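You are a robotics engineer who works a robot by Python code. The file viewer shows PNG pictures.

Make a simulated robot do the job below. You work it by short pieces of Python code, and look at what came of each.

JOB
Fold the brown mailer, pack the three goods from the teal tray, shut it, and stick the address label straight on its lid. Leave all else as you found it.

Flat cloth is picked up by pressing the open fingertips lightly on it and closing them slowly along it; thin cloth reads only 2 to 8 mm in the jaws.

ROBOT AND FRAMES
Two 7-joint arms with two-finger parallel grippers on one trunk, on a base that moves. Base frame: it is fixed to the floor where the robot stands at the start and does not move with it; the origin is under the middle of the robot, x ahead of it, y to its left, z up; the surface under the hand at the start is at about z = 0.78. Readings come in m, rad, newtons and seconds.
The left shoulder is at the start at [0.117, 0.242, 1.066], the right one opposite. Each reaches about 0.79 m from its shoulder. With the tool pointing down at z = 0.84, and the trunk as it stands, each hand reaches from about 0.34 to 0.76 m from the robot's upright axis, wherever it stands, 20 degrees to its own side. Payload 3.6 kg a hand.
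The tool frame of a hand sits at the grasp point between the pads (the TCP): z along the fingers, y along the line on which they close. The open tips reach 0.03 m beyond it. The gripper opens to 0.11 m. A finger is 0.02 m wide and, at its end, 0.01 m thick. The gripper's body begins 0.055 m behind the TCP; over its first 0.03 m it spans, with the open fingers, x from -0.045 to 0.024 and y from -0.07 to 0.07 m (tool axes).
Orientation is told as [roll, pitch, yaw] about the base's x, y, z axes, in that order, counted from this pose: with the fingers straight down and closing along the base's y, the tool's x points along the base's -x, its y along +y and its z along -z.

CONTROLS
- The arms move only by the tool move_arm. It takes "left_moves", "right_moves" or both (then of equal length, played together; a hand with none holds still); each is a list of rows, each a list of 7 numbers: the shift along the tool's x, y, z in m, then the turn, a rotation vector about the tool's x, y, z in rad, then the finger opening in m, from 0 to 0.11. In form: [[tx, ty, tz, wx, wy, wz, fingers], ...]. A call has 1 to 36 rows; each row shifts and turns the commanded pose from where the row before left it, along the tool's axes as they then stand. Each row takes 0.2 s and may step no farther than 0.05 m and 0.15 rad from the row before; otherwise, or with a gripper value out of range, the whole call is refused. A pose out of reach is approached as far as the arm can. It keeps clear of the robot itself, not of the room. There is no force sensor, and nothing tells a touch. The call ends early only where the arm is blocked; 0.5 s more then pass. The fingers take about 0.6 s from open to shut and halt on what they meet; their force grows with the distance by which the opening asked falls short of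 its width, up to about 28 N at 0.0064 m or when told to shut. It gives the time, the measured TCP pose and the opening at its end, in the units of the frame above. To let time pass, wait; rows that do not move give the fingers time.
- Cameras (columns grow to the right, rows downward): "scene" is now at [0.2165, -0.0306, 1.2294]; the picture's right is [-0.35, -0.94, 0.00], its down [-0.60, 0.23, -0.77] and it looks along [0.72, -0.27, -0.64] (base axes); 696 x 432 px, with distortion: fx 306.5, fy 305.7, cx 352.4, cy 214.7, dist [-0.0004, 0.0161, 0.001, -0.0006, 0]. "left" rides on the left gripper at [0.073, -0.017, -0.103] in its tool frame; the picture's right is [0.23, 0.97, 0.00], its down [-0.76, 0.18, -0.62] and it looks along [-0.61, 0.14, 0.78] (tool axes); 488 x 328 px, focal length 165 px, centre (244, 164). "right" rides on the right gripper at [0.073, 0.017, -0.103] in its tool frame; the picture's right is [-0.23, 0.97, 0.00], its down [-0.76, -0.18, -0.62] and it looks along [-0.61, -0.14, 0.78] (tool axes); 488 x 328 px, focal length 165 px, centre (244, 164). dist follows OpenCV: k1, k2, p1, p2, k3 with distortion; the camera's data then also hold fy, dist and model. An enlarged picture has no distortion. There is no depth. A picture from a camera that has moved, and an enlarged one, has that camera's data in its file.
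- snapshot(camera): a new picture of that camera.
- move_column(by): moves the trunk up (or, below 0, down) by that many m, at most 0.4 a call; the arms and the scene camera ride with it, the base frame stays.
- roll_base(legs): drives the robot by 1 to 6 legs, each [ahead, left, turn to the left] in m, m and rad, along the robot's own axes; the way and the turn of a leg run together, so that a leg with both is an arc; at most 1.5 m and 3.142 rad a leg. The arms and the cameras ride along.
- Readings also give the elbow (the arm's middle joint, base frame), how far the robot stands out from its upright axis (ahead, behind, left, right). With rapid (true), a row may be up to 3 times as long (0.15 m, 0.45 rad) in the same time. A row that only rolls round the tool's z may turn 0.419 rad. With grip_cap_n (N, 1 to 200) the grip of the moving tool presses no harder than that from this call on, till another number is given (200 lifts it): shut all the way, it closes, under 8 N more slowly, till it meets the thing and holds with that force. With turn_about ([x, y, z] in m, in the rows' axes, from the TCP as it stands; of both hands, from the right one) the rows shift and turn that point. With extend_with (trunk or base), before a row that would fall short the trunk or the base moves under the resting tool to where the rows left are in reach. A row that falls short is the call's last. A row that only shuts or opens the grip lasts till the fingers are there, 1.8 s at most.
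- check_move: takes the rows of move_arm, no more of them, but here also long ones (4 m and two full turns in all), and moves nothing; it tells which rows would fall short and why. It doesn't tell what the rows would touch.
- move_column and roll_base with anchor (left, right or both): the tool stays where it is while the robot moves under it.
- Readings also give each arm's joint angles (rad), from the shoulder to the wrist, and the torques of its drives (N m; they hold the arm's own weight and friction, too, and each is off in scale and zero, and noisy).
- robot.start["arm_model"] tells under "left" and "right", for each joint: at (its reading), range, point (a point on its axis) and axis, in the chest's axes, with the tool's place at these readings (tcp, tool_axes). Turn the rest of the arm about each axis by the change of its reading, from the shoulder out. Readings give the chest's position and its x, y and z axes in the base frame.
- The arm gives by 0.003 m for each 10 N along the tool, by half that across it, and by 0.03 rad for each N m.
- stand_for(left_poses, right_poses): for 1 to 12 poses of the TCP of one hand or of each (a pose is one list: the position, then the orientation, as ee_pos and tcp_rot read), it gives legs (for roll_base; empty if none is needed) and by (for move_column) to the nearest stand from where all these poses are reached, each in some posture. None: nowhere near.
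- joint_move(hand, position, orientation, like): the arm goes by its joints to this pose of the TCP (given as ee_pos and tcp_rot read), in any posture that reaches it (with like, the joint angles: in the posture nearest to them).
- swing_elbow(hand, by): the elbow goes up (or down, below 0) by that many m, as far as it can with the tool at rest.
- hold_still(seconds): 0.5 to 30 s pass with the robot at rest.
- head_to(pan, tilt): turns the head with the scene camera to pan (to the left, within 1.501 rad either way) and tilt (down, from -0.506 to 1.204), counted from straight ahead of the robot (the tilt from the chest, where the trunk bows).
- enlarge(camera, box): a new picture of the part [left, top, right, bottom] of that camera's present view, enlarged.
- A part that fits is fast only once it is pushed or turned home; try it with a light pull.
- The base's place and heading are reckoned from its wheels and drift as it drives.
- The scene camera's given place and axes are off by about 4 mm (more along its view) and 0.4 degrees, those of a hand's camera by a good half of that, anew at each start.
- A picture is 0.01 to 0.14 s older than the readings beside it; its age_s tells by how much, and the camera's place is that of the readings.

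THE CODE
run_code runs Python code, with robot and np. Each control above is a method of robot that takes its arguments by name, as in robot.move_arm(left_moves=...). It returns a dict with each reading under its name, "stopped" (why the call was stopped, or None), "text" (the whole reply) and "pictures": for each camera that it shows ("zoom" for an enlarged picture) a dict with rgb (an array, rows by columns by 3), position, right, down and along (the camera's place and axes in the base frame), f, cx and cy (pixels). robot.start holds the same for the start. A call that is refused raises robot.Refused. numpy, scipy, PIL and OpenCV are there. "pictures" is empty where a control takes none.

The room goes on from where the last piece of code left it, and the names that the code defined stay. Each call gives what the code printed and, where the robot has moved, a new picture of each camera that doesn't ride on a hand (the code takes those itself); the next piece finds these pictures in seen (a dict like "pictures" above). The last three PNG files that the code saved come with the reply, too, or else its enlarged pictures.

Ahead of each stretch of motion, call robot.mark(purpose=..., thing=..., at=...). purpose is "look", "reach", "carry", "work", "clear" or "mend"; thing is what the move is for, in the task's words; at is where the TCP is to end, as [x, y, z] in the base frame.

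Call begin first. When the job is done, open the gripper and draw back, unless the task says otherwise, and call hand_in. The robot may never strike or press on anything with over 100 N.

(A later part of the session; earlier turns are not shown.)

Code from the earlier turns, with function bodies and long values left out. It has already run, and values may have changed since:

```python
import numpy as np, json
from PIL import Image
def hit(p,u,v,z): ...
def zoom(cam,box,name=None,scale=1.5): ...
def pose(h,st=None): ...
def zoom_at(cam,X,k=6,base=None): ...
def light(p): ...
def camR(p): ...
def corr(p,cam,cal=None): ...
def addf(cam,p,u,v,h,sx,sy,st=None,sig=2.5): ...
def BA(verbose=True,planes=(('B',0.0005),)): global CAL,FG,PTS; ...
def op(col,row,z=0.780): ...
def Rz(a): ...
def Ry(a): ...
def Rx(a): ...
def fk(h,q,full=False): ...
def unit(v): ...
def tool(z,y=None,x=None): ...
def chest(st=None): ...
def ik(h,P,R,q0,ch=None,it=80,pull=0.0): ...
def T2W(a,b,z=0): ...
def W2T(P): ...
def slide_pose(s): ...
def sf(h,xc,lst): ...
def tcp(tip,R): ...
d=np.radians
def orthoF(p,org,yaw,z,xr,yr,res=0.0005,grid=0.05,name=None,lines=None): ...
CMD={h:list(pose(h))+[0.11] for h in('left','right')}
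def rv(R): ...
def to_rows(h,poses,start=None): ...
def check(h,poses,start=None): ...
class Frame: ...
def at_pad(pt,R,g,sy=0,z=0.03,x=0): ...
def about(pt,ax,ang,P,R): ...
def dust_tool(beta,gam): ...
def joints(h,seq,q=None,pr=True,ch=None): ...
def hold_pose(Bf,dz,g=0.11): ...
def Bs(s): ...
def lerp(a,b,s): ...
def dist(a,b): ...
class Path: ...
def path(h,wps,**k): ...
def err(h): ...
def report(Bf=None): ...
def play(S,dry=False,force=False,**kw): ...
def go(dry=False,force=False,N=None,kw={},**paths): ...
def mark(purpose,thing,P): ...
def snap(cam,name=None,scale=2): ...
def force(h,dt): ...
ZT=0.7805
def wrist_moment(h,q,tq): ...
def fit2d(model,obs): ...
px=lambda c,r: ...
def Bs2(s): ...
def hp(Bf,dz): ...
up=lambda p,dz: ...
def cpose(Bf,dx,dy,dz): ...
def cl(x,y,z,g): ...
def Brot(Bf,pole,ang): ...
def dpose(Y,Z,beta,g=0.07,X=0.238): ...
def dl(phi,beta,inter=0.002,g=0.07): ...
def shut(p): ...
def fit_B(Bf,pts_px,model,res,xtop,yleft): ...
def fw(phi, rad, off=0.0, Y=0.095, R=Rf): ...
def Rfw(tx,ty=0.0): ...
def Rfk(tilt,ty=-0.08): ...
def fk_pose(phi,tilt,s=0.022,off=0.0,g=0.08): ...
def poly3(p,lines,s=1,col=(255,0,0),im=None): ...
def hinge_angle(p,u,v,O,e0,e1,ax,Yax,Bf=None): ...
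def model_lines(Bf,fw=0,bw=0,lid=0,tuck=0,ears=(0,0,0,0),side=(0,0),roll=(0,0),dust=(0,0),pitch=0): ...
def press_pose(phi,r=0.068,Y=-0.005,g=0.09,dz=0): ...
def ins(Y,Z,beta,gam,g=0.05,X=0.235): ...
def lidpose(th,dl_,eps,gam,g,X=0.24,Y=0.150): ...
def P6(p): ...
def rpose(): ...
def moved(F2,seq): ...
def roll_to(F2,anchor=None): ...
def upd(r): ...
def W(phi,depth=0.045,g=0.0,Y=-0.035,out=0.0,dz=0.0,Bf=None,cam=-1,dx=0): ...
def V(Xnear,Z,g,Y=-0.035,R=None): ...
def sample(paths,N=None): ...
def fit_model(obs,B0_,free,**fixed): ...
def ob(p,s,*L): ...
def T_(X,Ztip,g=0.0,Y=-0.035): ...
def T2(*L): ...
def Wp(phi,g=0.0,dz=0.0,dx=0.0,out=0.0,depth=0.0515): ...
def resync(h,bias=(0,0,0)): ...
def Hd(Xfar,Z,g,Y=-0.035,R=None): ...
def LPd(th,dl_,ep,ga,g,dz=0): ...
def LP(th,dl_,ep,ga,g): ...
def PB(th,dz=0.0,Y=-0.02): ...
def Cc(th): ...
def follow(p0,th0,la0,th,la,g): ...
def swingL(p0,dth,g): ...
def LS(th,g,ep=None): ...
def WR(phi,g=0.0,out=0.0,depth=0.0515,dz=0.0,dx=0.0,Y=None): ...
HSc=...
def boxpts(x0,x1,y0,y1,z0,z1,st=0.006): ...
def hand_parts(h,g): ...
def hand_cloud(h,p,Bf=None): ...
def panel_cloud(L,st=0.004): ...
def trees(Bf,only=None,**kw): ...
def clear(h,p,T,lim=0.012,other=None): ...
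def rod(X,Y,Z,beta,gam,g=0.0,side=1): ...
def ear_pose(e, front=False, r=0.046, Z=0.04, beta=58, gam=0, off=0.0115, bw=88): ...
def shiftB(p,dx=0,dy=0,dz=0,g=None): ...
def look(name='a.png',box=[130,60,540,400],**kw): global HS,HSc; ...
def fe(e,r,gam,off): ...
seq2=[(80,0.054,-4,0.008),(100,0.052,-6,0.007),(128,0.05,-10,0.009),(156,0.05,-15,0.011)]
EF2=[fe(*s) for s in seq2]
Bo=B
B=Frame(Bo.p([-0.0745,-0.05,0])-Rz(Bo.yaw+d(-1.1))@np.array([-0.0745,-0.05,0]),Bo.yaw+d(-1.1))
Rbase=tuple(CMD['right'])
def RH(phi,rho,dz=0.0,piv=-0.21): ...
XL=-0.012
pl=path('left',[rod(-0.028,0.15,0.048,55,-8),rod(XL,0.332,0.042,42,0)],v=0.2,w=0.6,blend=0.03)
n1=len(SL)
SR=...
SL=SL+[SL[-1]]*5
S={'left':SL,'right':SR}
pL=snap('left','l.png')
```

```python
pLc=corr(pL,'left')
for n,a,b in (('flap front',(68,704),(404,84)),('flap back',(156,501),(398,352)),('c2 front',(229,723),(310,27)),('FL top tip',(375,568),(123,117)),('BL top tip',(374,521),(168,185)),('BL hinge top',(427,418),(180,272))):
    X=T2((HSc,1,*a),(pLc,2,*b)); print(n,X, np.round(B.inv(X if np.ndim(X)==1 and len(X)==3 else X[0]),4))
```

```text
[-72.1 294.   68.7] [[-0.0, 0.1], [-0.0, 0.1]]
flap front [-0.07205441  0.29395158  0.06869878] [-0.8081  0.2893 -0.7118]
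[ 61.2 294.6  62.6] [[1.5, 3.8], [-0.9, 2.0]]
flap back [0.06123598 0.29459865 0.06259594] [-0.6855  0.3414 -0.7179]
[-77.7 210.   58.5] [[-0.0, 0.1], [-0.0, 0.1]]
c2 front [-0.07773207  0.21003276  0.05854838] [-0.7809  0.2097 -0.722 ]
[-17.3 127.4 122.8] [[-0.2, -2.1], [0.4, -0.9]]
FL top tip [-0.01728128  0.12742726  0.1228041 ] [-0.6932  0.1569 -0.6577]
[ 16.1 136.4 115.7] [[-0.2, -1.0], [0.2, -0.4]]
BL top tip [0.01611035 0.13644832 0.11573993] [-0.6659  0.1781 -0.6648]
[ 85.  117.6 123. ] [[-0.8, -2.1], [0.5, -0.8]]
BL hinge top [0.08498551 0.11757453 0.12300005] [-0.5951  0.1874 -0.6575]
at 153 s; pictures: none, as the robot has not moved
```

```python
def lead(Y,Z,beta,g,X=None,dy=0.005,s=1):
    """pose with the leading (inner) finger's tip point dy from its pad at (Y,Z); s=1 left side, -1 right side"""
    X=XL if X is None else X
    R=dust_tool(d(beta),0.0); P=np.array([X,Y,Z])-R@np.array([0,-(g/2+dy),0.03])
    if s<0:
        M=np.diag([1,-1,1.]); P=M@P; R=M@R@M
    return B.pose(P,R,g)
def flapA(A,rho,beta,g,t=0.024,r=None,s=1):
    H=np.array([-0.21+0.3445*np.cos(d(rho))-0.002*rho/9,0.0015+0.3445*np.sin(d(rho))*0.86])
    e=np.array([np.cos(d(A)),np.sin(d(A))]); n=np.array([np.sin(d(A)),-np.cos(d(A))])
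    if r is None:
        E=H+0.1675*e+0.0015*n; C=E-t*np.array([np.sin(d(beta)),np.cos(d(beta))])
    else: C=H+r*e+0.0015*n
    return lead(C[0],C[1],beta,g,dy=0.01,s=s)
LA=[flapA(7,9,45,0,0.021),flapA(15,6.5,45,0,0.023),flapA(25,3.5,46,0,0.025),flapA(35,1,48,0,0.026),flapA(45,0,52,0.008,r=0.141),flapA(56,0,58,0.026,r=0.137)]
RA=[RH(80,9),RH(80,6.5),RH(80,3.5),RH(80,1),RH(80,0),RH(80,0,dz=-0.001)]
for p in LA: print(np.round(B.inv(p[0]+p[1][:,2]*0.03),4))
L0=tuple(CMD['left'])
SL=[lerp(L0,LA[0],u) for u in (0.25,0.7,1.0)]; SR=[RA[0]]*3
for k in range(5):
    for u in (0.5,1.0) if k<4 else (0.45,0.85,1.0):
        SL.append(lerp(LA[k],LA[k+1],u)); SR.append(lerp(RA[k],RA[k+1],u))
mark('work','brown mailer: left side flap',SL[-1][0])
r=play({'left':SL,'right':SR})
report(B); look(fw=80,bw=83,lid=3,ears=(83,0,75,-36),side=(52,0),roll=(10,0)); pL=snap('left','l.png')
```

```text
[-0.012   0.2869  0.0449]
[-0.012   0.2838  0.0536]
[-0.012   0.2745  0.0645]
[-0.012   0.2597  0.0767]
[-0.012   0.2439  0.0891]
[-0.012   0.2245  0.0947]
14 rows, t= 156.1
left tcp [ 44.6 246.3 108.9] err mm [-1.3 -1.  -1.7] mrad [ 0. -5.  2.] g 0.0259 q [ 0.37  1.08 -0.42  1.78  2.48 -1.45  0.56] elb [-0.17  0.54  0.24]
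right tcp [-88.1 -29.9  58.3] err mm [ 0.9 -0.3 -0.6] mrad [ 9. -1. -3.] g 0.0028 q [ 1.53  0.29 -1.9   2.13 -2.62  1.69 -0.13] elb [-0.11 -0.3   0.32]
left tcp [-13.  248.7 108.9] err mm [-1.  -1.2 -1.7] mrad [ 1. -5.  2.] g 0.0259 q [ 0.37  1.08 -0.42  1.78  2.48 -1.45  0.56] elb [-0.29  0.49  0.24]
right tcp [-81.6 -49.9  58.3] err mm [ 1.  -0.1 -0.6] mrad [ 9.  1. -3.] g 0.0028 q [ 1.53  0.29 -1.9   2.13 -2.62  1.69 -0.13] elb [-0.04 -0.32  0.32]
at 156 s; pictures: scene, a.png, l.png
```

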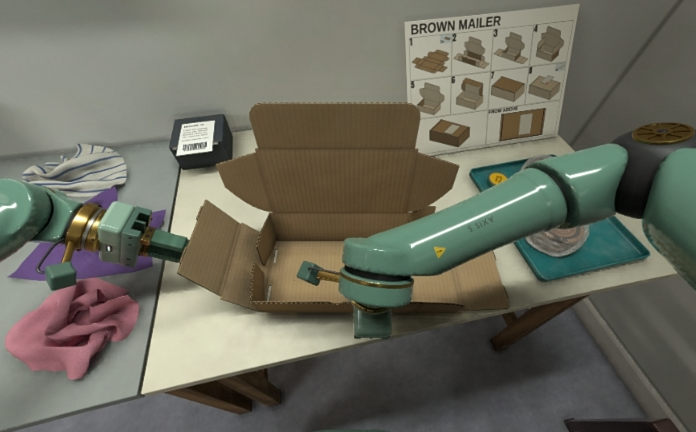

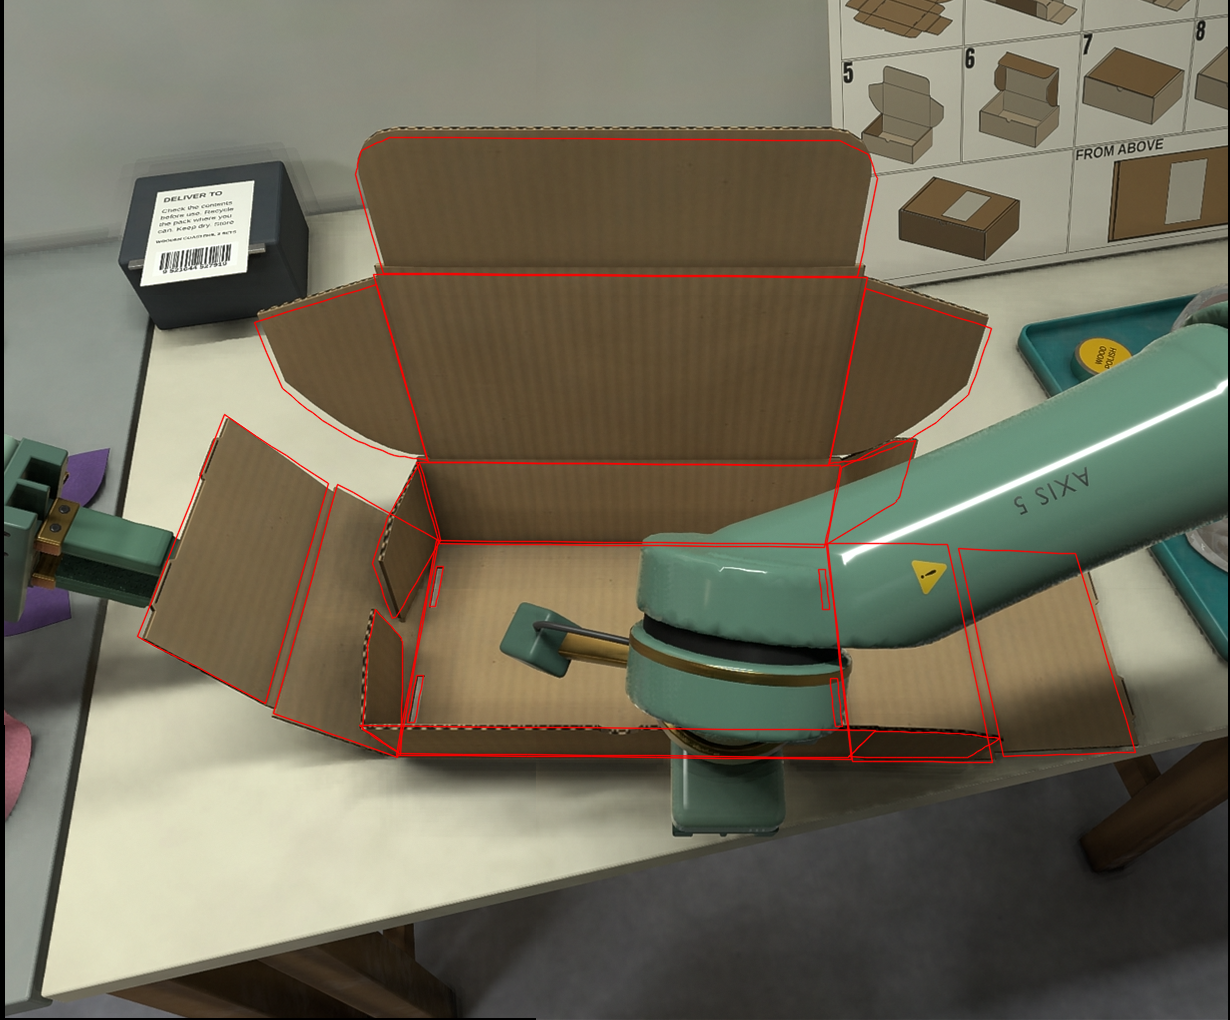

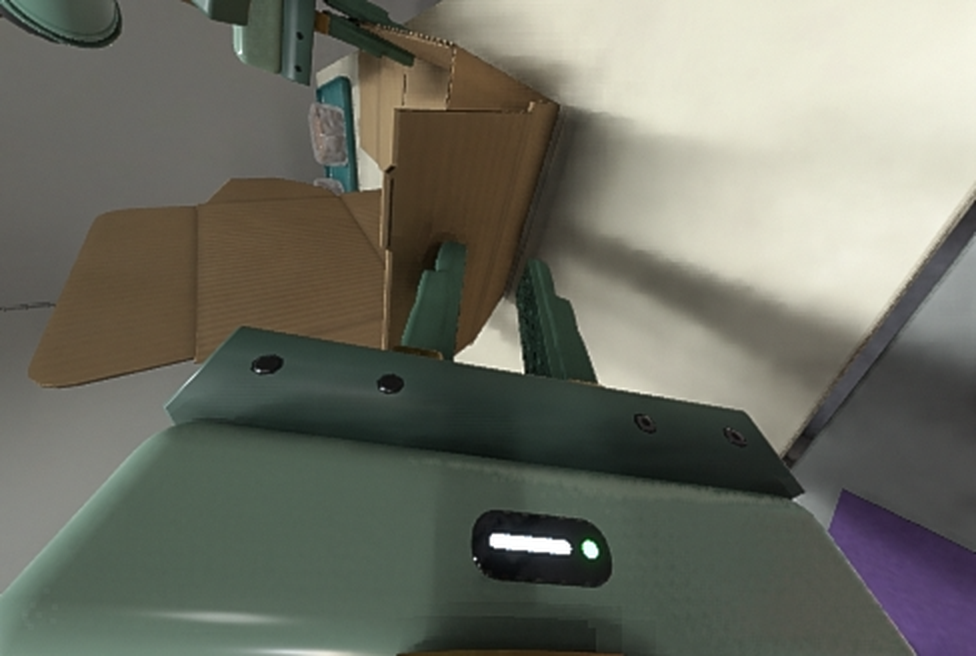

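```python
pLc=corr(pL,'left')
Z1=corr(zoom('scene',[220,270,320,332],'a.png',1.5),'scene'); Z2=corr(zoom('left',[180,0,330,100],'b.png',1.5),'left')
for n,a,b in (('FL corner',(400,757),(558,104)),('flap front tip',(143,637),(397,110)),('FL wall top',(362,727),(453,44))):
    print(n,end=' '); T2((HSc,1,*a),(pLc,2,*b))
```

```text
FL corner [-74.7 131.7   1.4] [[0.3, -1.1], [0.3, -0.5]]
flap front tip [-68.4 222.4 142.3] [[0.1, -0.4], [0.2, -0.3]]
FL wall top [-87.8 130.6  81.4] [[0.2, -0.5], [0.1, -0.3]]
at 156 s; pictures: a.png, b.png
```

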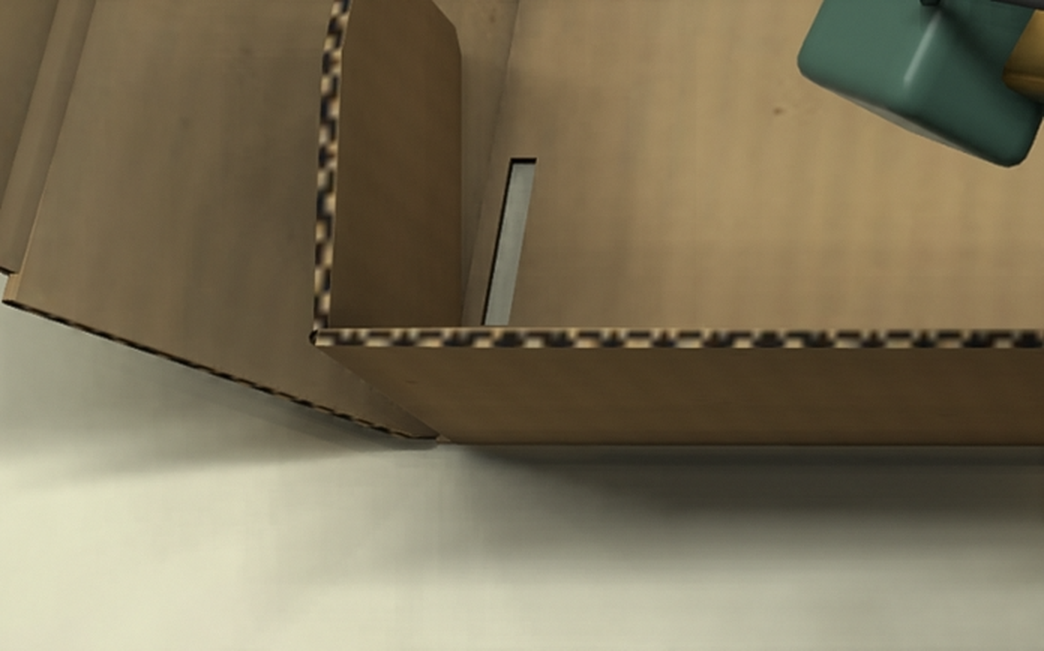

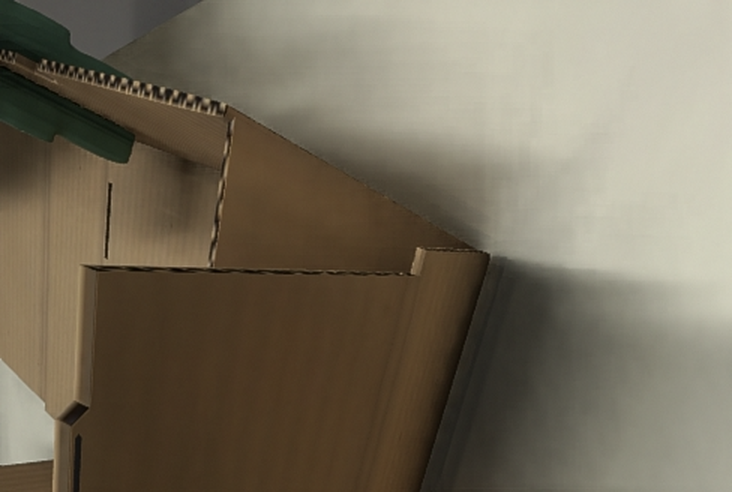

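```python
def rollp(psi,q,Zt,TYv=0.138,s=1,X=None):
    c3=np.array([0.1345-0.007*np.sin(d(psi/2)),0.084+0.007*np.cos(d(psi/2))])
    L=c3+q*np.array([-np.sin(d(psi)),np.cos(d(psi))])+0.0015*np.array([np.cos(d(psi)),np.sin(d(psi))])
    T=np.array([TYv,Zt]); g=np.linalg.norm(L-T); beta=np.degrees(np.arctan2(L[1]-T[1],T[0]-L[0]))
    return lead(L[0],L[1],beta,g,dy=0.0,s=s,X=X)
WP=[flapA(67,0,64,0.042,r=0.134),lead(0.147,0.121,69,0.058,dy=0),rollp(30,0.039,0.066),rollp(48,0.045,0.064),rollp(68,0.05,0.061),rollp(90,0.053,0.058)]
pl=path('left',WP,v=0.08,w=0.5,blend=0.006)
SL=sample({'left':pl})['left']; N=len(SL)
SR=[RH(80+8*min(1,(i+1)/5),0,dz=-0.0015) for i in range(N)]
oth=hand_cloud('right',SR[-1]); T=trees(B,only=['lid','dL','bw','fw'],fw=88,bw=84,lid=3)
for p in SL: print(np.round(B.inv(p[0]+p[1][:,2]*0.03),4),round(p[2],3),clear('left',p,T,other=oth))
r=play({'left':SL,'right':SR})
report(B); look(fw=88,bw=84,lid=3,ears=(90,0,90,-36),side=(89,0),roll=(90,0)); pL=snap('left','l.png'); pR=snap('right','r.png')
```

```text
[-0.012   0.2184  0.0952] 0.03 zmin body 78 | 
[-0.012   0.203   0.0962] 0.041 zmin body 71 | 
[-0.012   0.1875  0.0956] 0.047 zmin body 67 | 
[-0.012   0.1722  0.0947] 0.053 zmin body 63 | 
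[-0.012   0.1568  0.0941] 0.058 zmin body 60 | 
[-0.012   0.1418  0.0948] 0.061 zmin body 60 | 
[-0.012   0.127   0.0953] 0.064 zmin body 63 | 
[-0.012   0.1222  0.0941] 0.067 zmin body 72 | 
[-0.012   0.119   0.0927] 0.069 zmin body 81 | 
[-0.012   0.1159  0.0901] 0.07 zmin body 89 | 
[-0.012   0.113   0.0871] 0.072 zmin body 96 | 
[-0.012   0.1107  0.0837] 0.072 zmin body 103 | 
[-0.012   0.1091  0.0795] 0.071 zmin body 109 | 
[-0.012   0.1078  0.0757] 0.07 zmin body 115 | 
[-0.012   0.1073  0.0742] 0.069 zmin body 117 | 
15 rows, t= 159.4
left tcp [ 16.8 122.4 100.4] err mm [-0.7  0.6 -0.4] mrad [-2. -4.  1.] g 0.0705 q [ 0.87  0.84 -0.93  2.08  1.8  -1.61  1.48] elb [-0.09  0.47  0.23]
right tcp [-79.9 -32.5  58.5] err mm [ 1.3 -1.1 -0.5] mrad [ 3. -0. -6.] g 0.0028 q [ 1.51  0.31 -1.84  2.03 -2.44  1.65 -0.27] elb [-0.11 -0.31  0.32]
left tcp [-12.8 121.7 100.4] err mm [-0.8  0.5 -0.4] mrad [-1. -4.  1.] g 0.0705 q [ 0.87  0.84 -0.93  2.08  1.8  -1.61  1.48] elb [-0.19  0.43  0.23]
right tcp [-72.9 -50.6  58.5] err mm [ 1.6 -0.8 -0.5] mrad [ 3.  0. -6.] g 0.0028 q [ 1.51  0.31 -1.84  2.03 -2.44  1.65 -0.27] elb [-0.04 -0.33  0.32]
at 159 s; pictures: scene, a.png, l.png, r.png
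```

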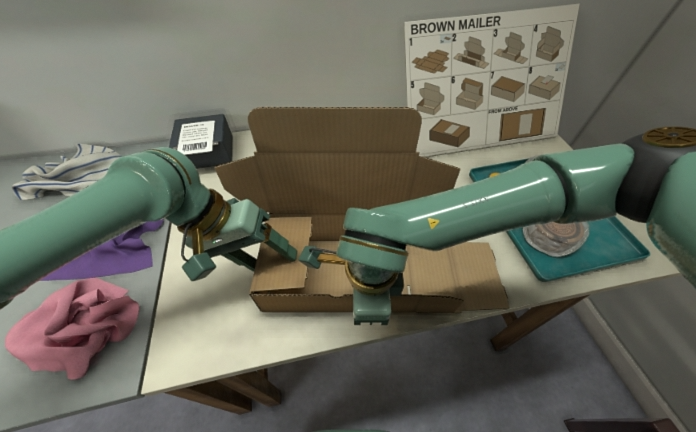

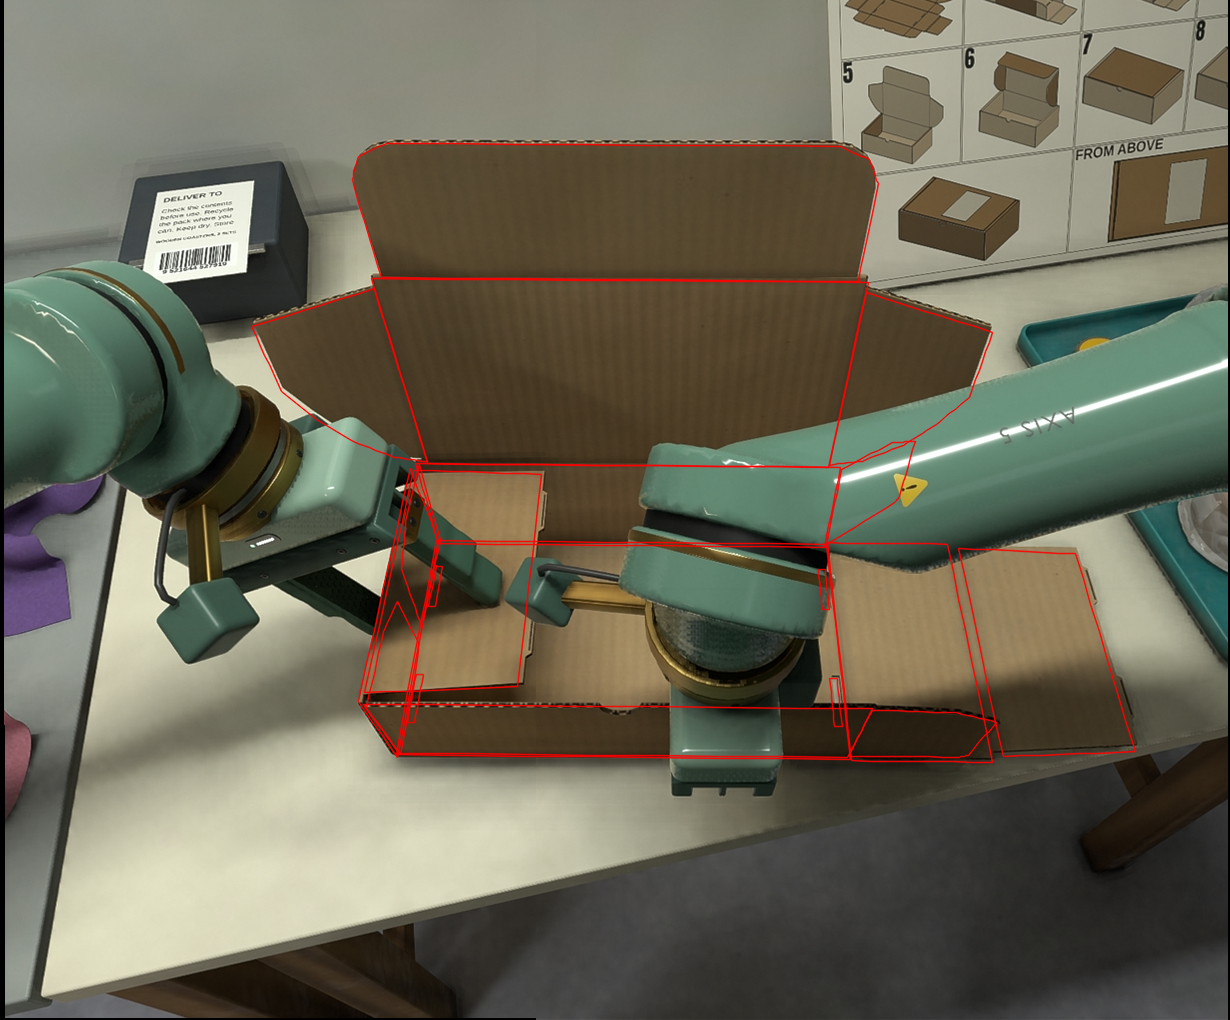

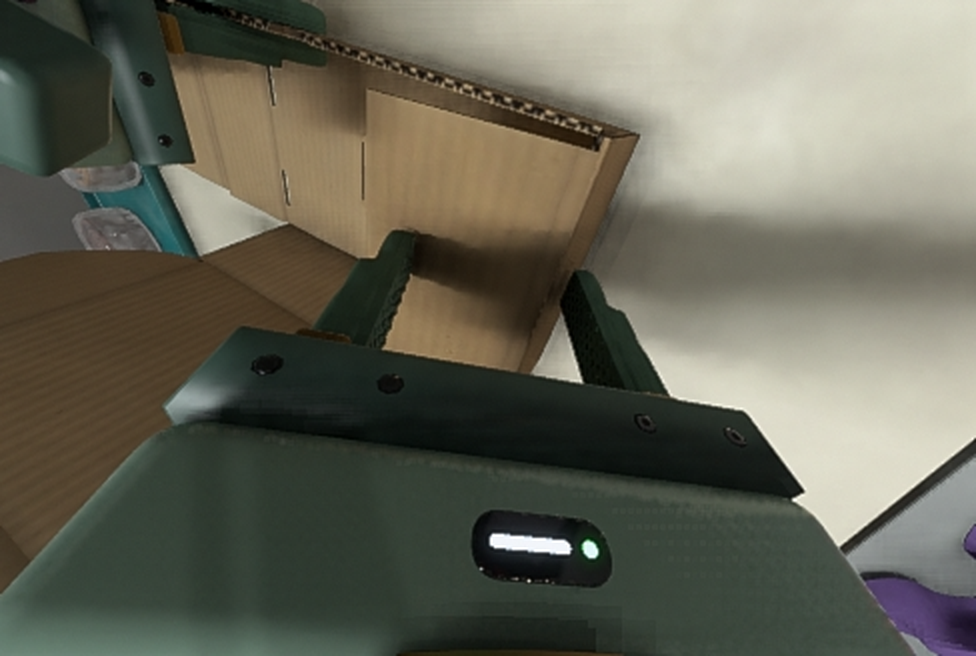

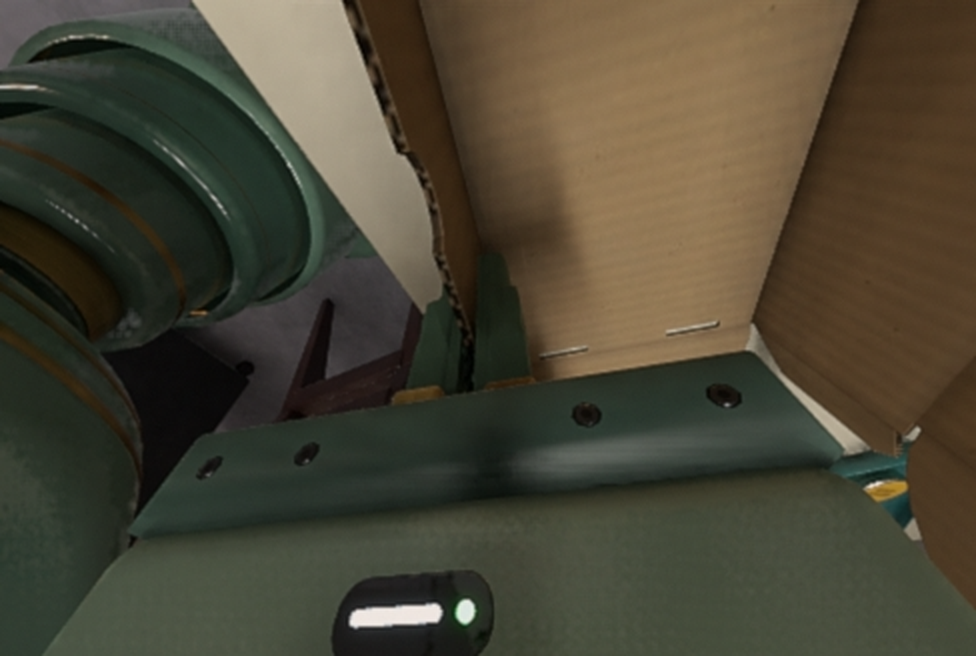

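```python
def pinch_side(Zt,g,s=1,X=None,Y=0.131):
    R=dust_tool(0.0,0.0); P=np.array([XL if X is None else X,Y,Zt+0.03])
    if s<0:
        M=np.diag([1,-1,1.]); P=M@P; R=M@R@M
    return B.pose(P,R,g)
WP=[rollp(108,0.055,0.052),rollp(125,0.056,0.044),rollp(142,0.057,0.036),rollp(160,0.058,0.030,TYv=0.1375),pinch_side(0.027,0.012),pinch_side(0.0265,0.0)]
pl=path('left',WP,v=0.06,w=0.45,blend=0.004)
SL=sample({'left':pl})['left']; SL=SL+[SL[-1]]; N=len(SL)
oth=hand_cloud('right',CMD['right'])
for p in SL: print(np.round(B.inv(p[0]+p[1][:,2]*0.03),4),round(p[2],3),clear('left',p,T,other=oth))
mark('work','brown mailer: left inner wall',SL[-1][0])
r=play({'left':SL}); print(r['text'][:1500])
report(B); look(); pL=snap('left','l.png')
```

```text
[-0.012   0.1072  0.072 ] 0.069 zmin body 118 | 
[-0.012   0.1071  0.0664] 0.067 zmin body 120 | 
[-0.012   0.1077  0.0594] 0.063 zmin body 120 | 
[-0.012   0.1101  0.0499] 0.057 zmin body 118 | body-OTHER.cam 15
[-0.012   0.115   0.0394] 0.046 zmin body 114 | body-OTHER.cam 14
[-0.012   0.1215  0.0317] 0.032 zmin body 113 | body-OTHER.cam 13
[-0.012   0.1307  0.027 ] 0.009 zmin body 112 | body-OTHER.cam 16
[-0.012   0.131   0.0265] 0.0 zmin body 112 | body-OTHER.cam 16
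[-0.012   0.131   0.0265] 0.0 zmin body 112 | body-OTHER.cam 16
9 rows, t= 161.3
left tcp [ 16.9 123.6  66.5] err mm [-2.8 -7.6 10. ] mrad [-28.  -5.  -0.] g 0.0221 q [ 1.08  0.66 -1.25  2.02  1.75 -2.03  1.91] elb [-0.04  0.41  0.24]
right tcp [-82.4 -32.5  57.8] err mm [-1.2 -1.2 -1.2] mrad [ 5. -1. -8.] g 0.0032 q [ 1.51  0.31 -1.84  2.03 -2.44  1.65 -0.28] elb [-0.11 -0.31  0.32]
time_s: 161.3
left_ee_pos: [0.5969, -0.1669, 0.847]
left_tcp_rot: [-0.026, -0.011, -0.397]
left_gripper_width: 0.0221
left_joint angles: [1.084, 0.665, -1.251, 2.021, 1.754, -2.033, 1.909]
left_joint torques: [4.52, 8.69, -0.97, -3.81, -1.12, -2.62, 0.01]
left_elbow: [0.5887, 0.1291, 1.0174]
right_ee_pos: [0.472, -0.3034, 0.8383]
right_tcp_rot: [0.026, 0.005, -1.961]
right_gripper_width: 0.0032
right_joint angles: [1.51, 0.312, -1.838, 2.03, -2.435, 1.646, -0.276]
right_joint torques: [12.44, -0.63, 5.63, 2.94, 0.15, 0.16, -0.13]
right_elbow: [0.3923, -0.5737, 1.0958]
left joints allow a turn about the tool's z of: [5.061, -1.047]
trunk travel left (down, up): [-0.285, 0.478]
robot x, y, heading: [0.1643, -0.1434, -0.384]
stands out: [0.464, 0.303, 0.48, 0.374]
chest position: [0.2159, -0.1687, 1.1721]
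chest axes: [[0.915, -0.3702, -0.1604], [0.3752, 0.9269, 0.0015], [0.1481, -0.0615, 0.9871]]
head pan, tilt: [-0.002, 0.918]
left tcp [-13.  123.   66.5] err mm [-1. -8. 10.] mrad [-26. -11.  -0.] g 0.0221 q [ 1.08  0.66 -1.25  2.02  1.75 -2.03  1.91] elb [-0.14  0.39  0.24]
right tcp [-75.4 -51.2  57.8] err mm [-0.9 -1.4 -1.2] mrad [ 5.  0. -8.] g 0.0032 q [ 1.51  0.31 -1.84  2.03 -2.44  1.65 -0.28] elb [-0.04 -0.33  0.32]
at 161 s; pictures: scene, a.png, l.png
```

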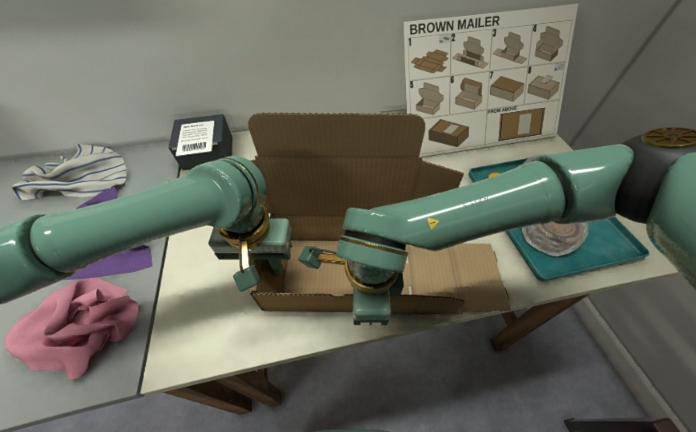

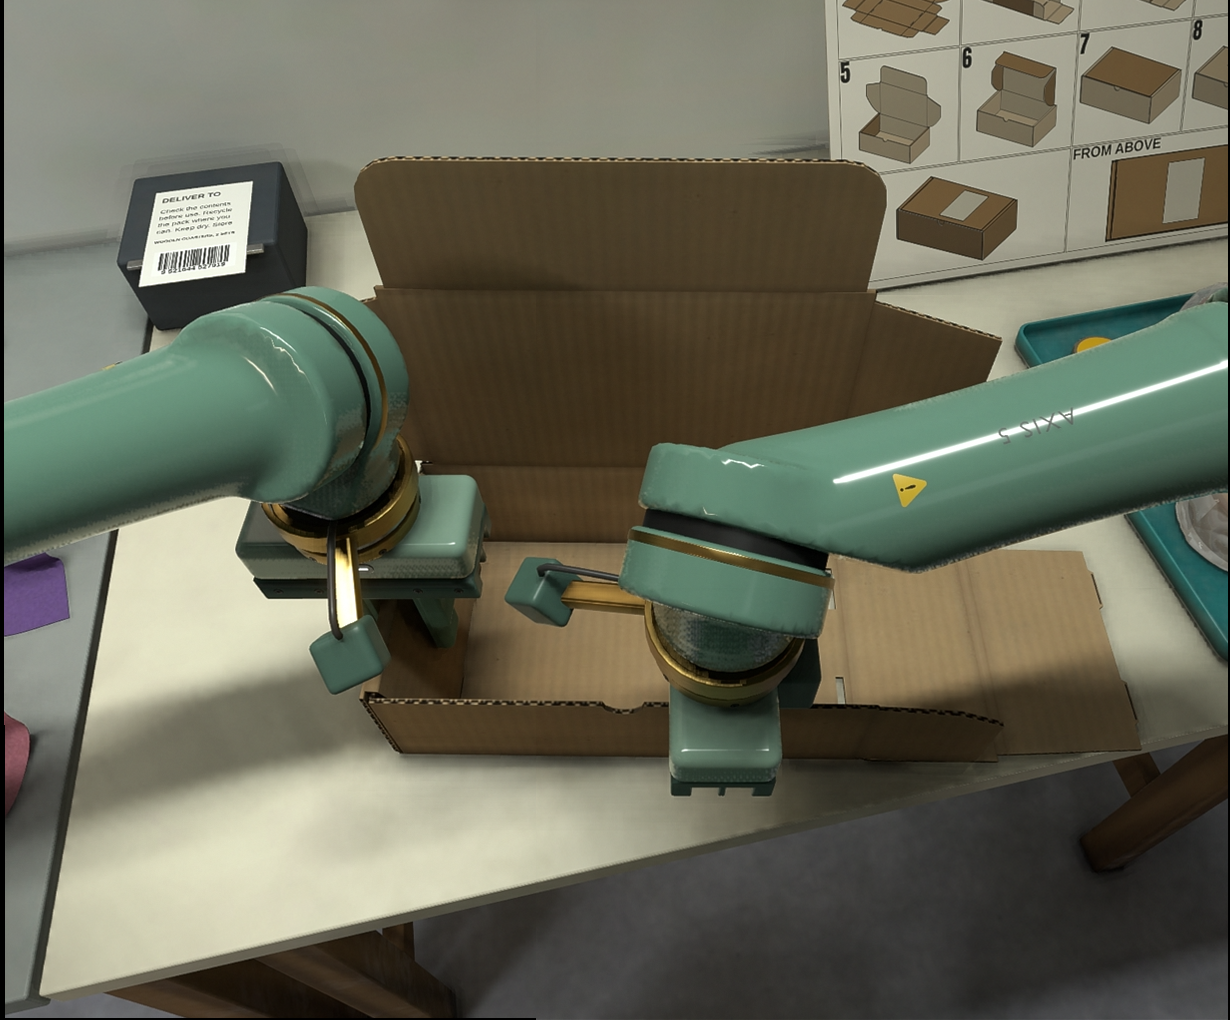

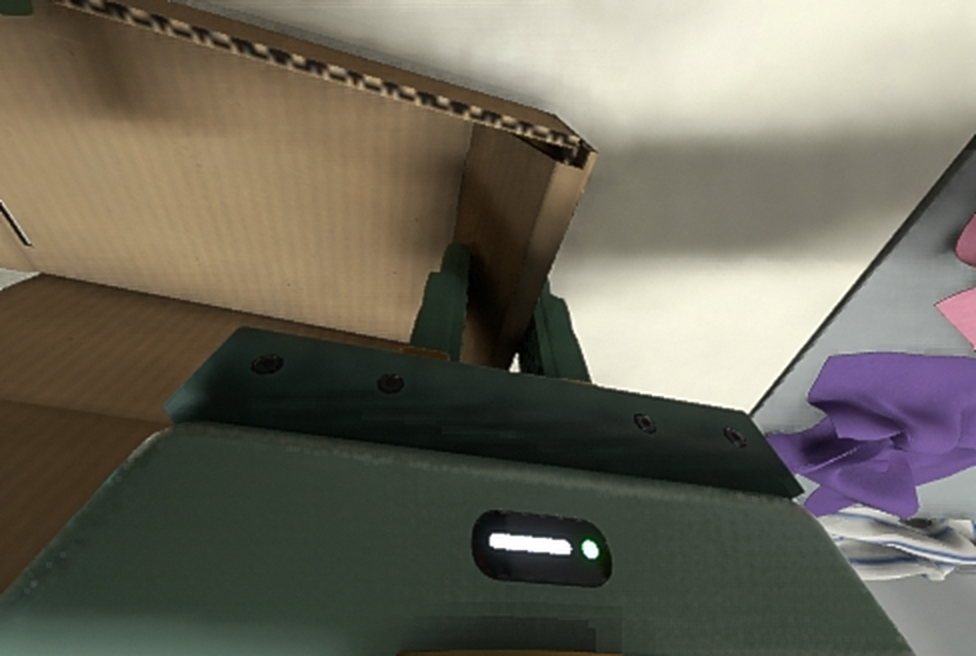

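```python
L0=tuple(CMD['left'])
SL=[shiftB(L0,0,-0.002*u,0.0135*u) for u in (0.3,0.6,0.85,1.0,1.0)]
mark('work','brown mailer: left inner wall',SL[-1][0])
r=play({'left':SL}); print([l for l in r['text'].split('\n') if not any(l.startswith(k) for k in ('left','right','time','trunk','robot','stands','chest','head'))])
report(B); look(); pL=snap('left','l.png')
```

```text
5 rows, t= 162.4
left tcp [ 17.1 127.1  68.8] err mm [-2.1 -2.2 -1.2] mrad [-15.  -3.   6.] g 0.0209 q [ 1.1   0.67 -1.26  2.03  1.78 -2.05  1.94] elb [-0.04  0.42  0.24]
right tcp [-80.9 -30.2  58.3] err mm [ 0.3  1.1 -0.7] mrad [ 9. -3. -4.] g 0.0026 q [ 1.51  0.31 -1.83  2.04 -2.44  1.64 -0.27] elb [-0.11 -0.31  0.31]
[]
left tcp [-13.6 126.4  68.8] err mm [-1.6 -2.6 -1.2] mrad [-14.  -6.   6.] g 0.0209 q [ 1.1   0.67 -1.26  2.03  1.78 -2.05  1.94] elb [-0.13  0.4   0.24]
right tcp [-74.4 -48.6  58.3] err mm [ 0.1  1.2 -0.7] mrad [ 9. -1. -4.] g 0.0026 q [ 1.51  0.31 -1.83  2.04 -2.44  1.64 -0.27] elb [-0.04 -0.33  0.31]
at 163 s; pictures: scene, a.png, l.png
```

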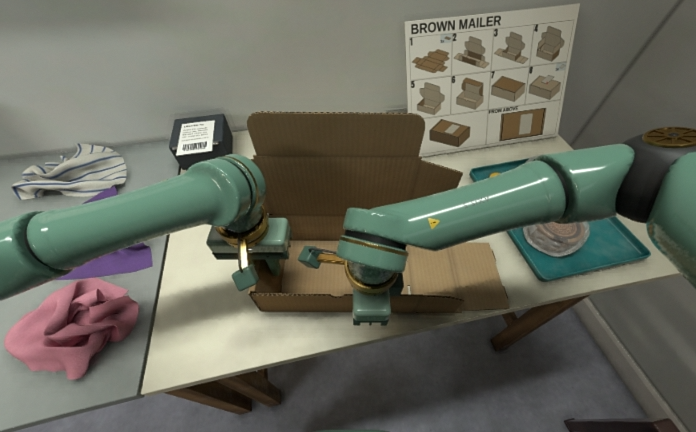

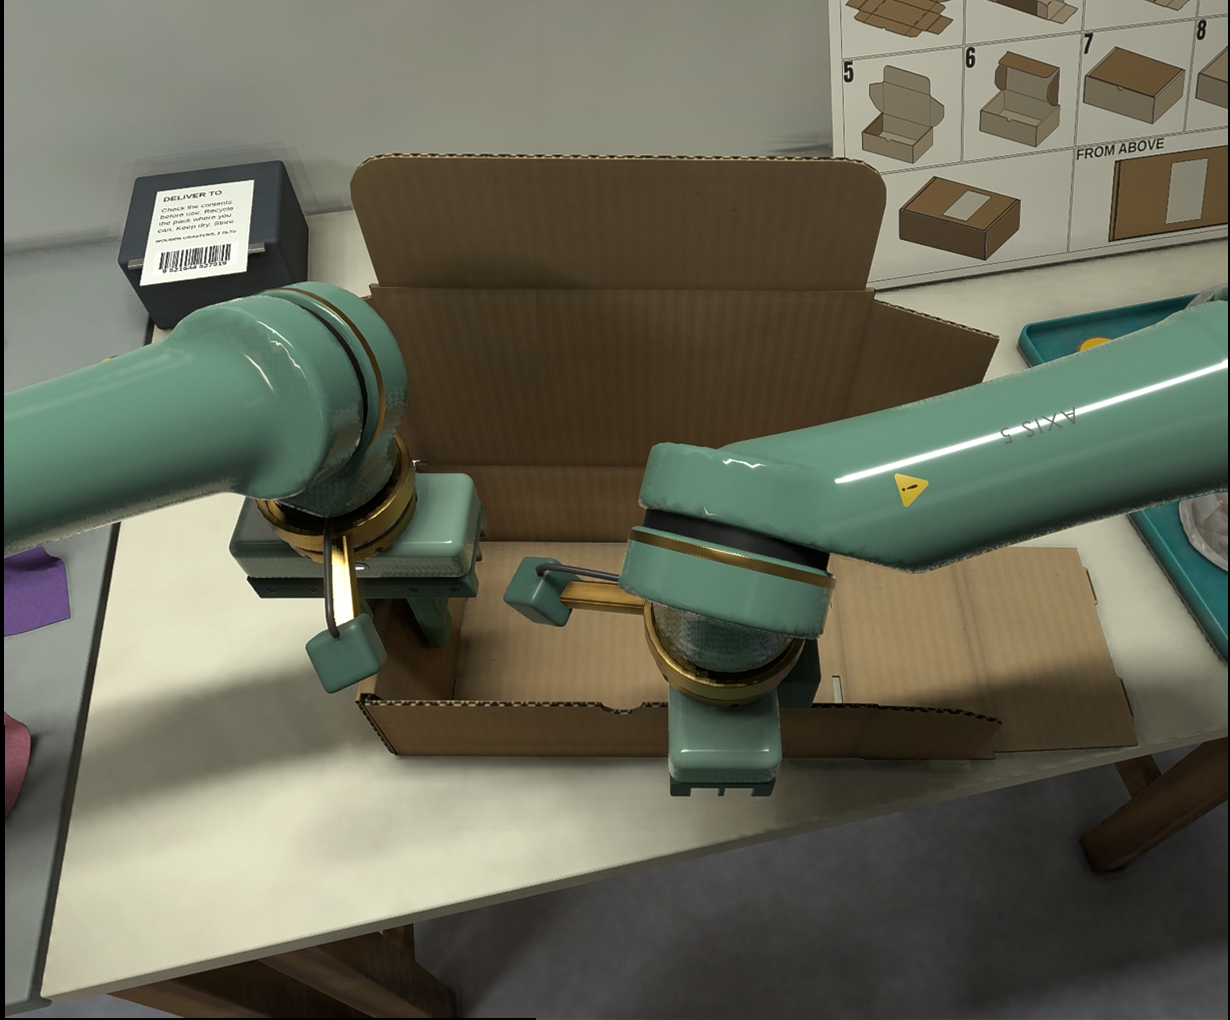

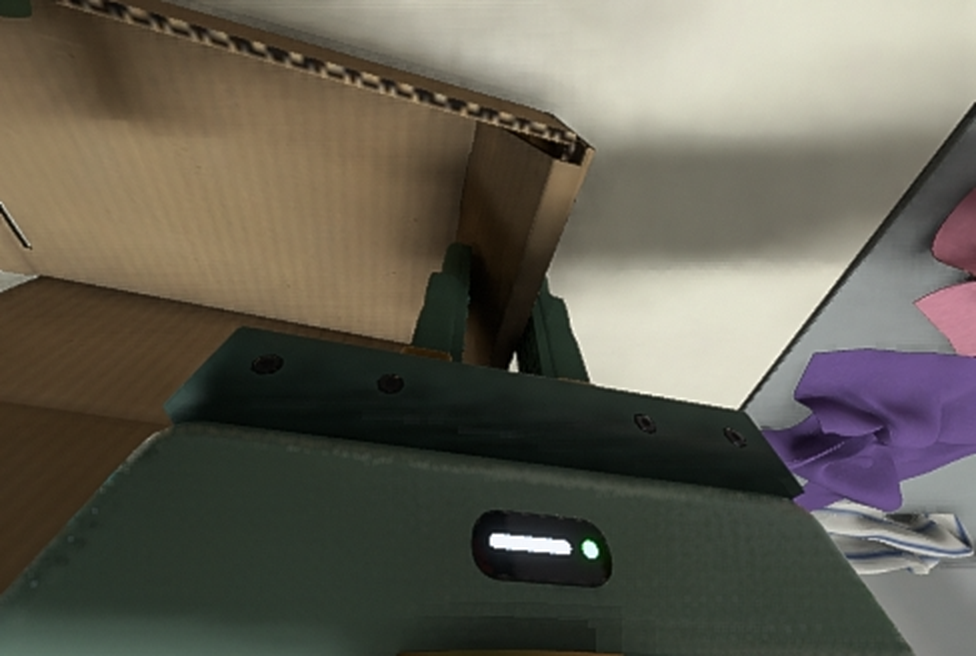

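```python
Z1=corr(zoom('scene',[235,255,320,318],'a.png',1.7),'scene'); Z2=corr(zoom('left',[215,45,315,112],'b.png',2),'left'); Z3=corr(zoom('left',[190,80,310,190],'c.png',2),'left')
```

```text
at 163 s; pictures: a.png, b.png, c.png
```

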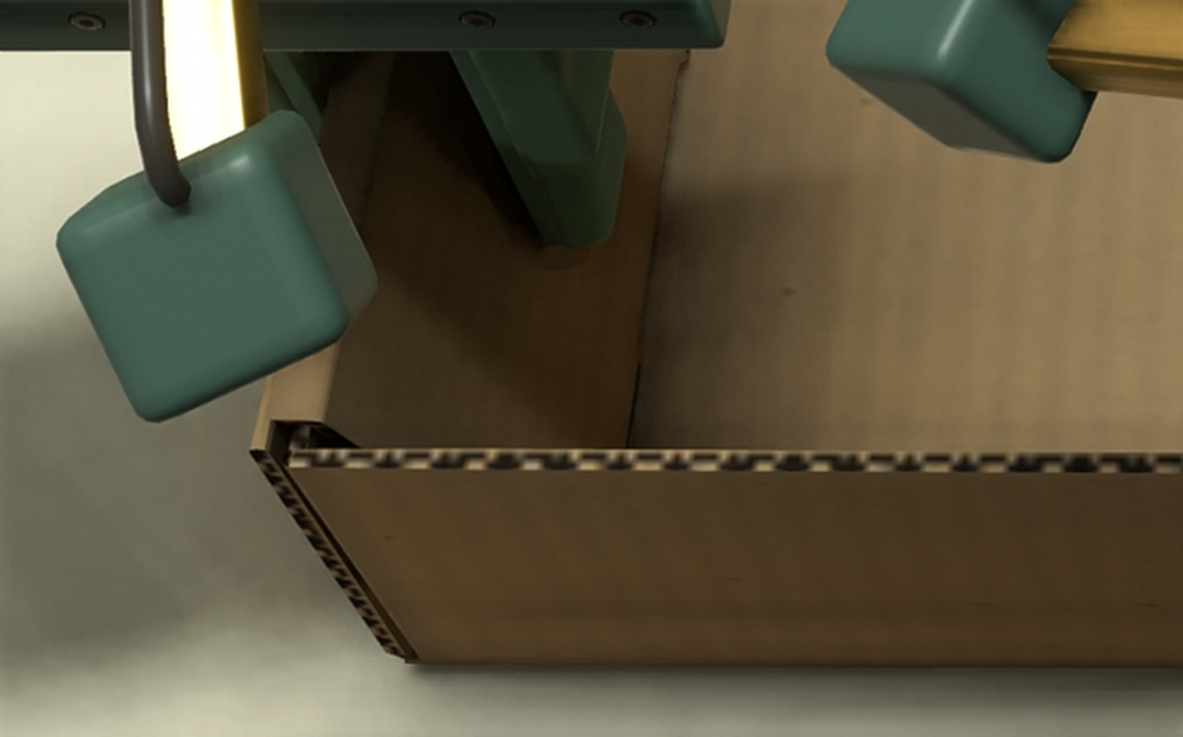

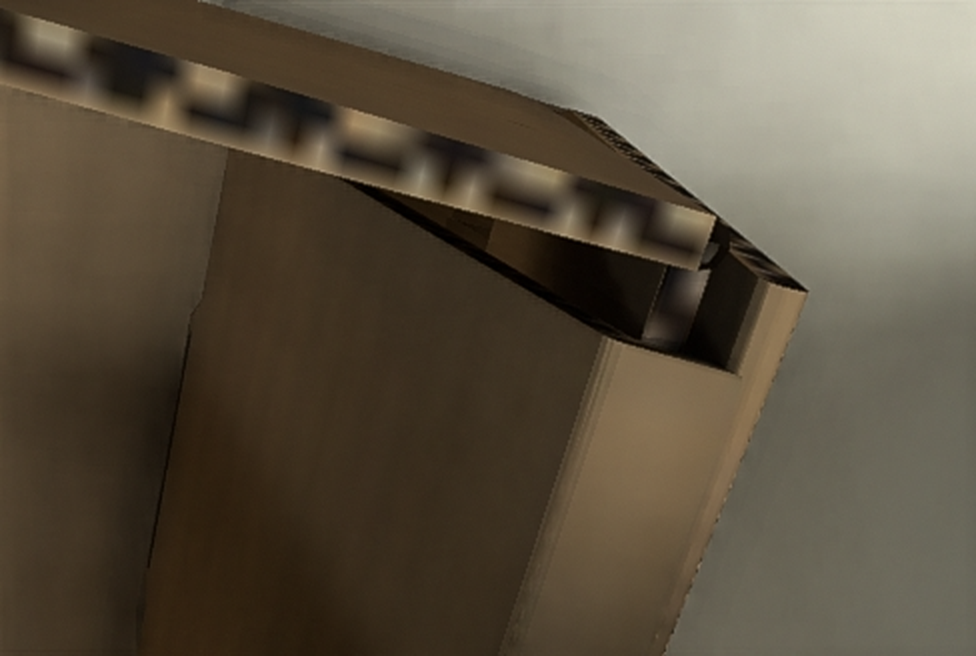

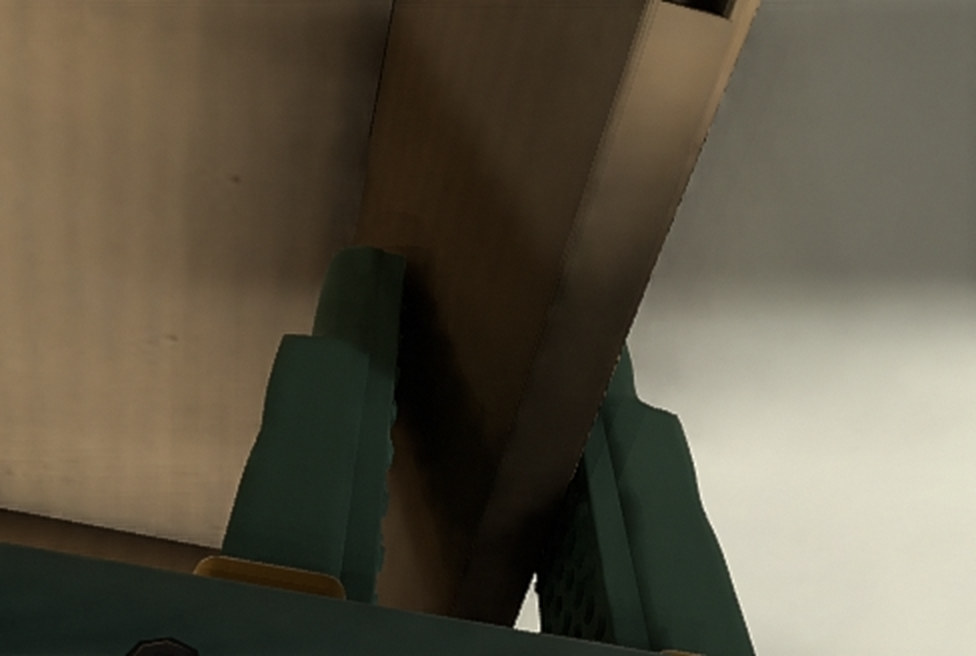

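```python
for n,a,b in (('tab corner',(640,365),(150,568)),('c3',(325,425),(605,338)),('c2',(270,421),(742,375)),('outer top',(252,450),(807,291)),('fw top',(289,466),(715,216)),('fw bottom',(412,660),(580,110))):
    print(n,end=' '); T2((Z1,1.7,*a),(Z2,2,*b))
for uv in ((190,320),(228,152),(150,568),(138,650),(203,295)):
    X=hit(Z2,(uv[0]+.5)/2-.5,(uv[1]+.5)/2-.5,ZT+0.005); print(uv,np.round(B.inv(X)*1000,1))
```

```text
tab corner [-29.2 103.8  11.2] [[1.5, -3.6], [2.6, -4.5]]
c3 [-70.1 126.4  82.1] [[5.0, -1.8], [11.2, -2.4]]
c2 [-69.8 134.   81.9] [[4.8, -0.5], [10.2, 0.5]]
outer top [-74.2 135.4  82.3] [[4.6, -0.2], [9.9, 1.3]]
fw top [-76.4 129.7  82.9] [[5.4, -1.0], [12.5, -0.6]]
fw bottom [-74.1 133.3   2.5] [[1.2, -0.5], [1.8, -0.4]]
(190, 320) [-49.7 102.7   5. ]
(228, 152) [-63.7 103.3   5. ]
(150, 568) [-26.  103.3   5. ]
(138, 650) [-17.2 103.7   5. ]
(203, 295) [-52.  103.5   5. ]
at 163 s; pictures: none, as the robot has not moved
```

```python
def tiltB(p,piv,ang,ax=(1,0,0),g=None):
    P,R=about(piv,ax,d(ang),B.inv(p[0]),B.R.T@p[1]); return B.pose(P,R,p[2] if g is None else g)
L0=shiftB(tuple(CMD['left']),0,0,-0.001)
SL=[tiltB(L0,[0,0.136,0.039],-a) for a in (3,6.5,9,9)]
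print((B.R.T@SL[-1][1]).round(3))
r=play({'left':SL}); print([l for l in r['text'].split('\n') if not any(l.startswith(k) for k in ('left','right','time','trunk','robot','stands','chest','head'))])
report(B); Z1=corr(zoom('scene',[235,255,320,318],'a.png',1.7),'scene'); Z2=corr(zoom('left',[170,40,330,190],'b.png',2),'left')
```

```text
[[-1.     0.     0.   ]
 [ 0.     0.988 -0.156]
 [ 0.    -0.156 -0.988]]
4 rows, t= 163.7
left tcp [ 19.5 132.7  67.2] err mm [-0.8 -1.2 -2.5] mrad [ 21. -11.   6.] g 0.0139 q [ 1.02  0.74 -1.17  2.05  1.74 -1.91  1.78] elb [-0.06  0.44  0.24]
right tcp [-79.5 -31.2  58. ] err mm [ 1.7  0.2 -1. ] mrad [ 5. -1. -5.] g 0.0026 q [ 1.51  0.31 -1.84  2.03 -2.44  1.65 -0.27] elb [-0.11 -0.31  0.31]
[]
left tcp [-12.5 132.4  67.2] err mm [-0.5 -1.4 -2.5] mrad [23. -6.  6.] g 0.0139 q [ 1.02  0.74 -1.17  2.05  1.74 -1.91  1.78] elb [-0.15  0.41  0.24]
right tcp [-72.9 -49.3  58. ] err mm [ 1.6  0.5 -1. ] mrad [ 5.  0. -5.] g 0.0026 q [ 1.51  0.31 -1.84  2.03 -2.44  1.65 -0.27] elb [-0.04 -0.33  0.31]
at 164 s; pictures: scene, a.png, b.png
```

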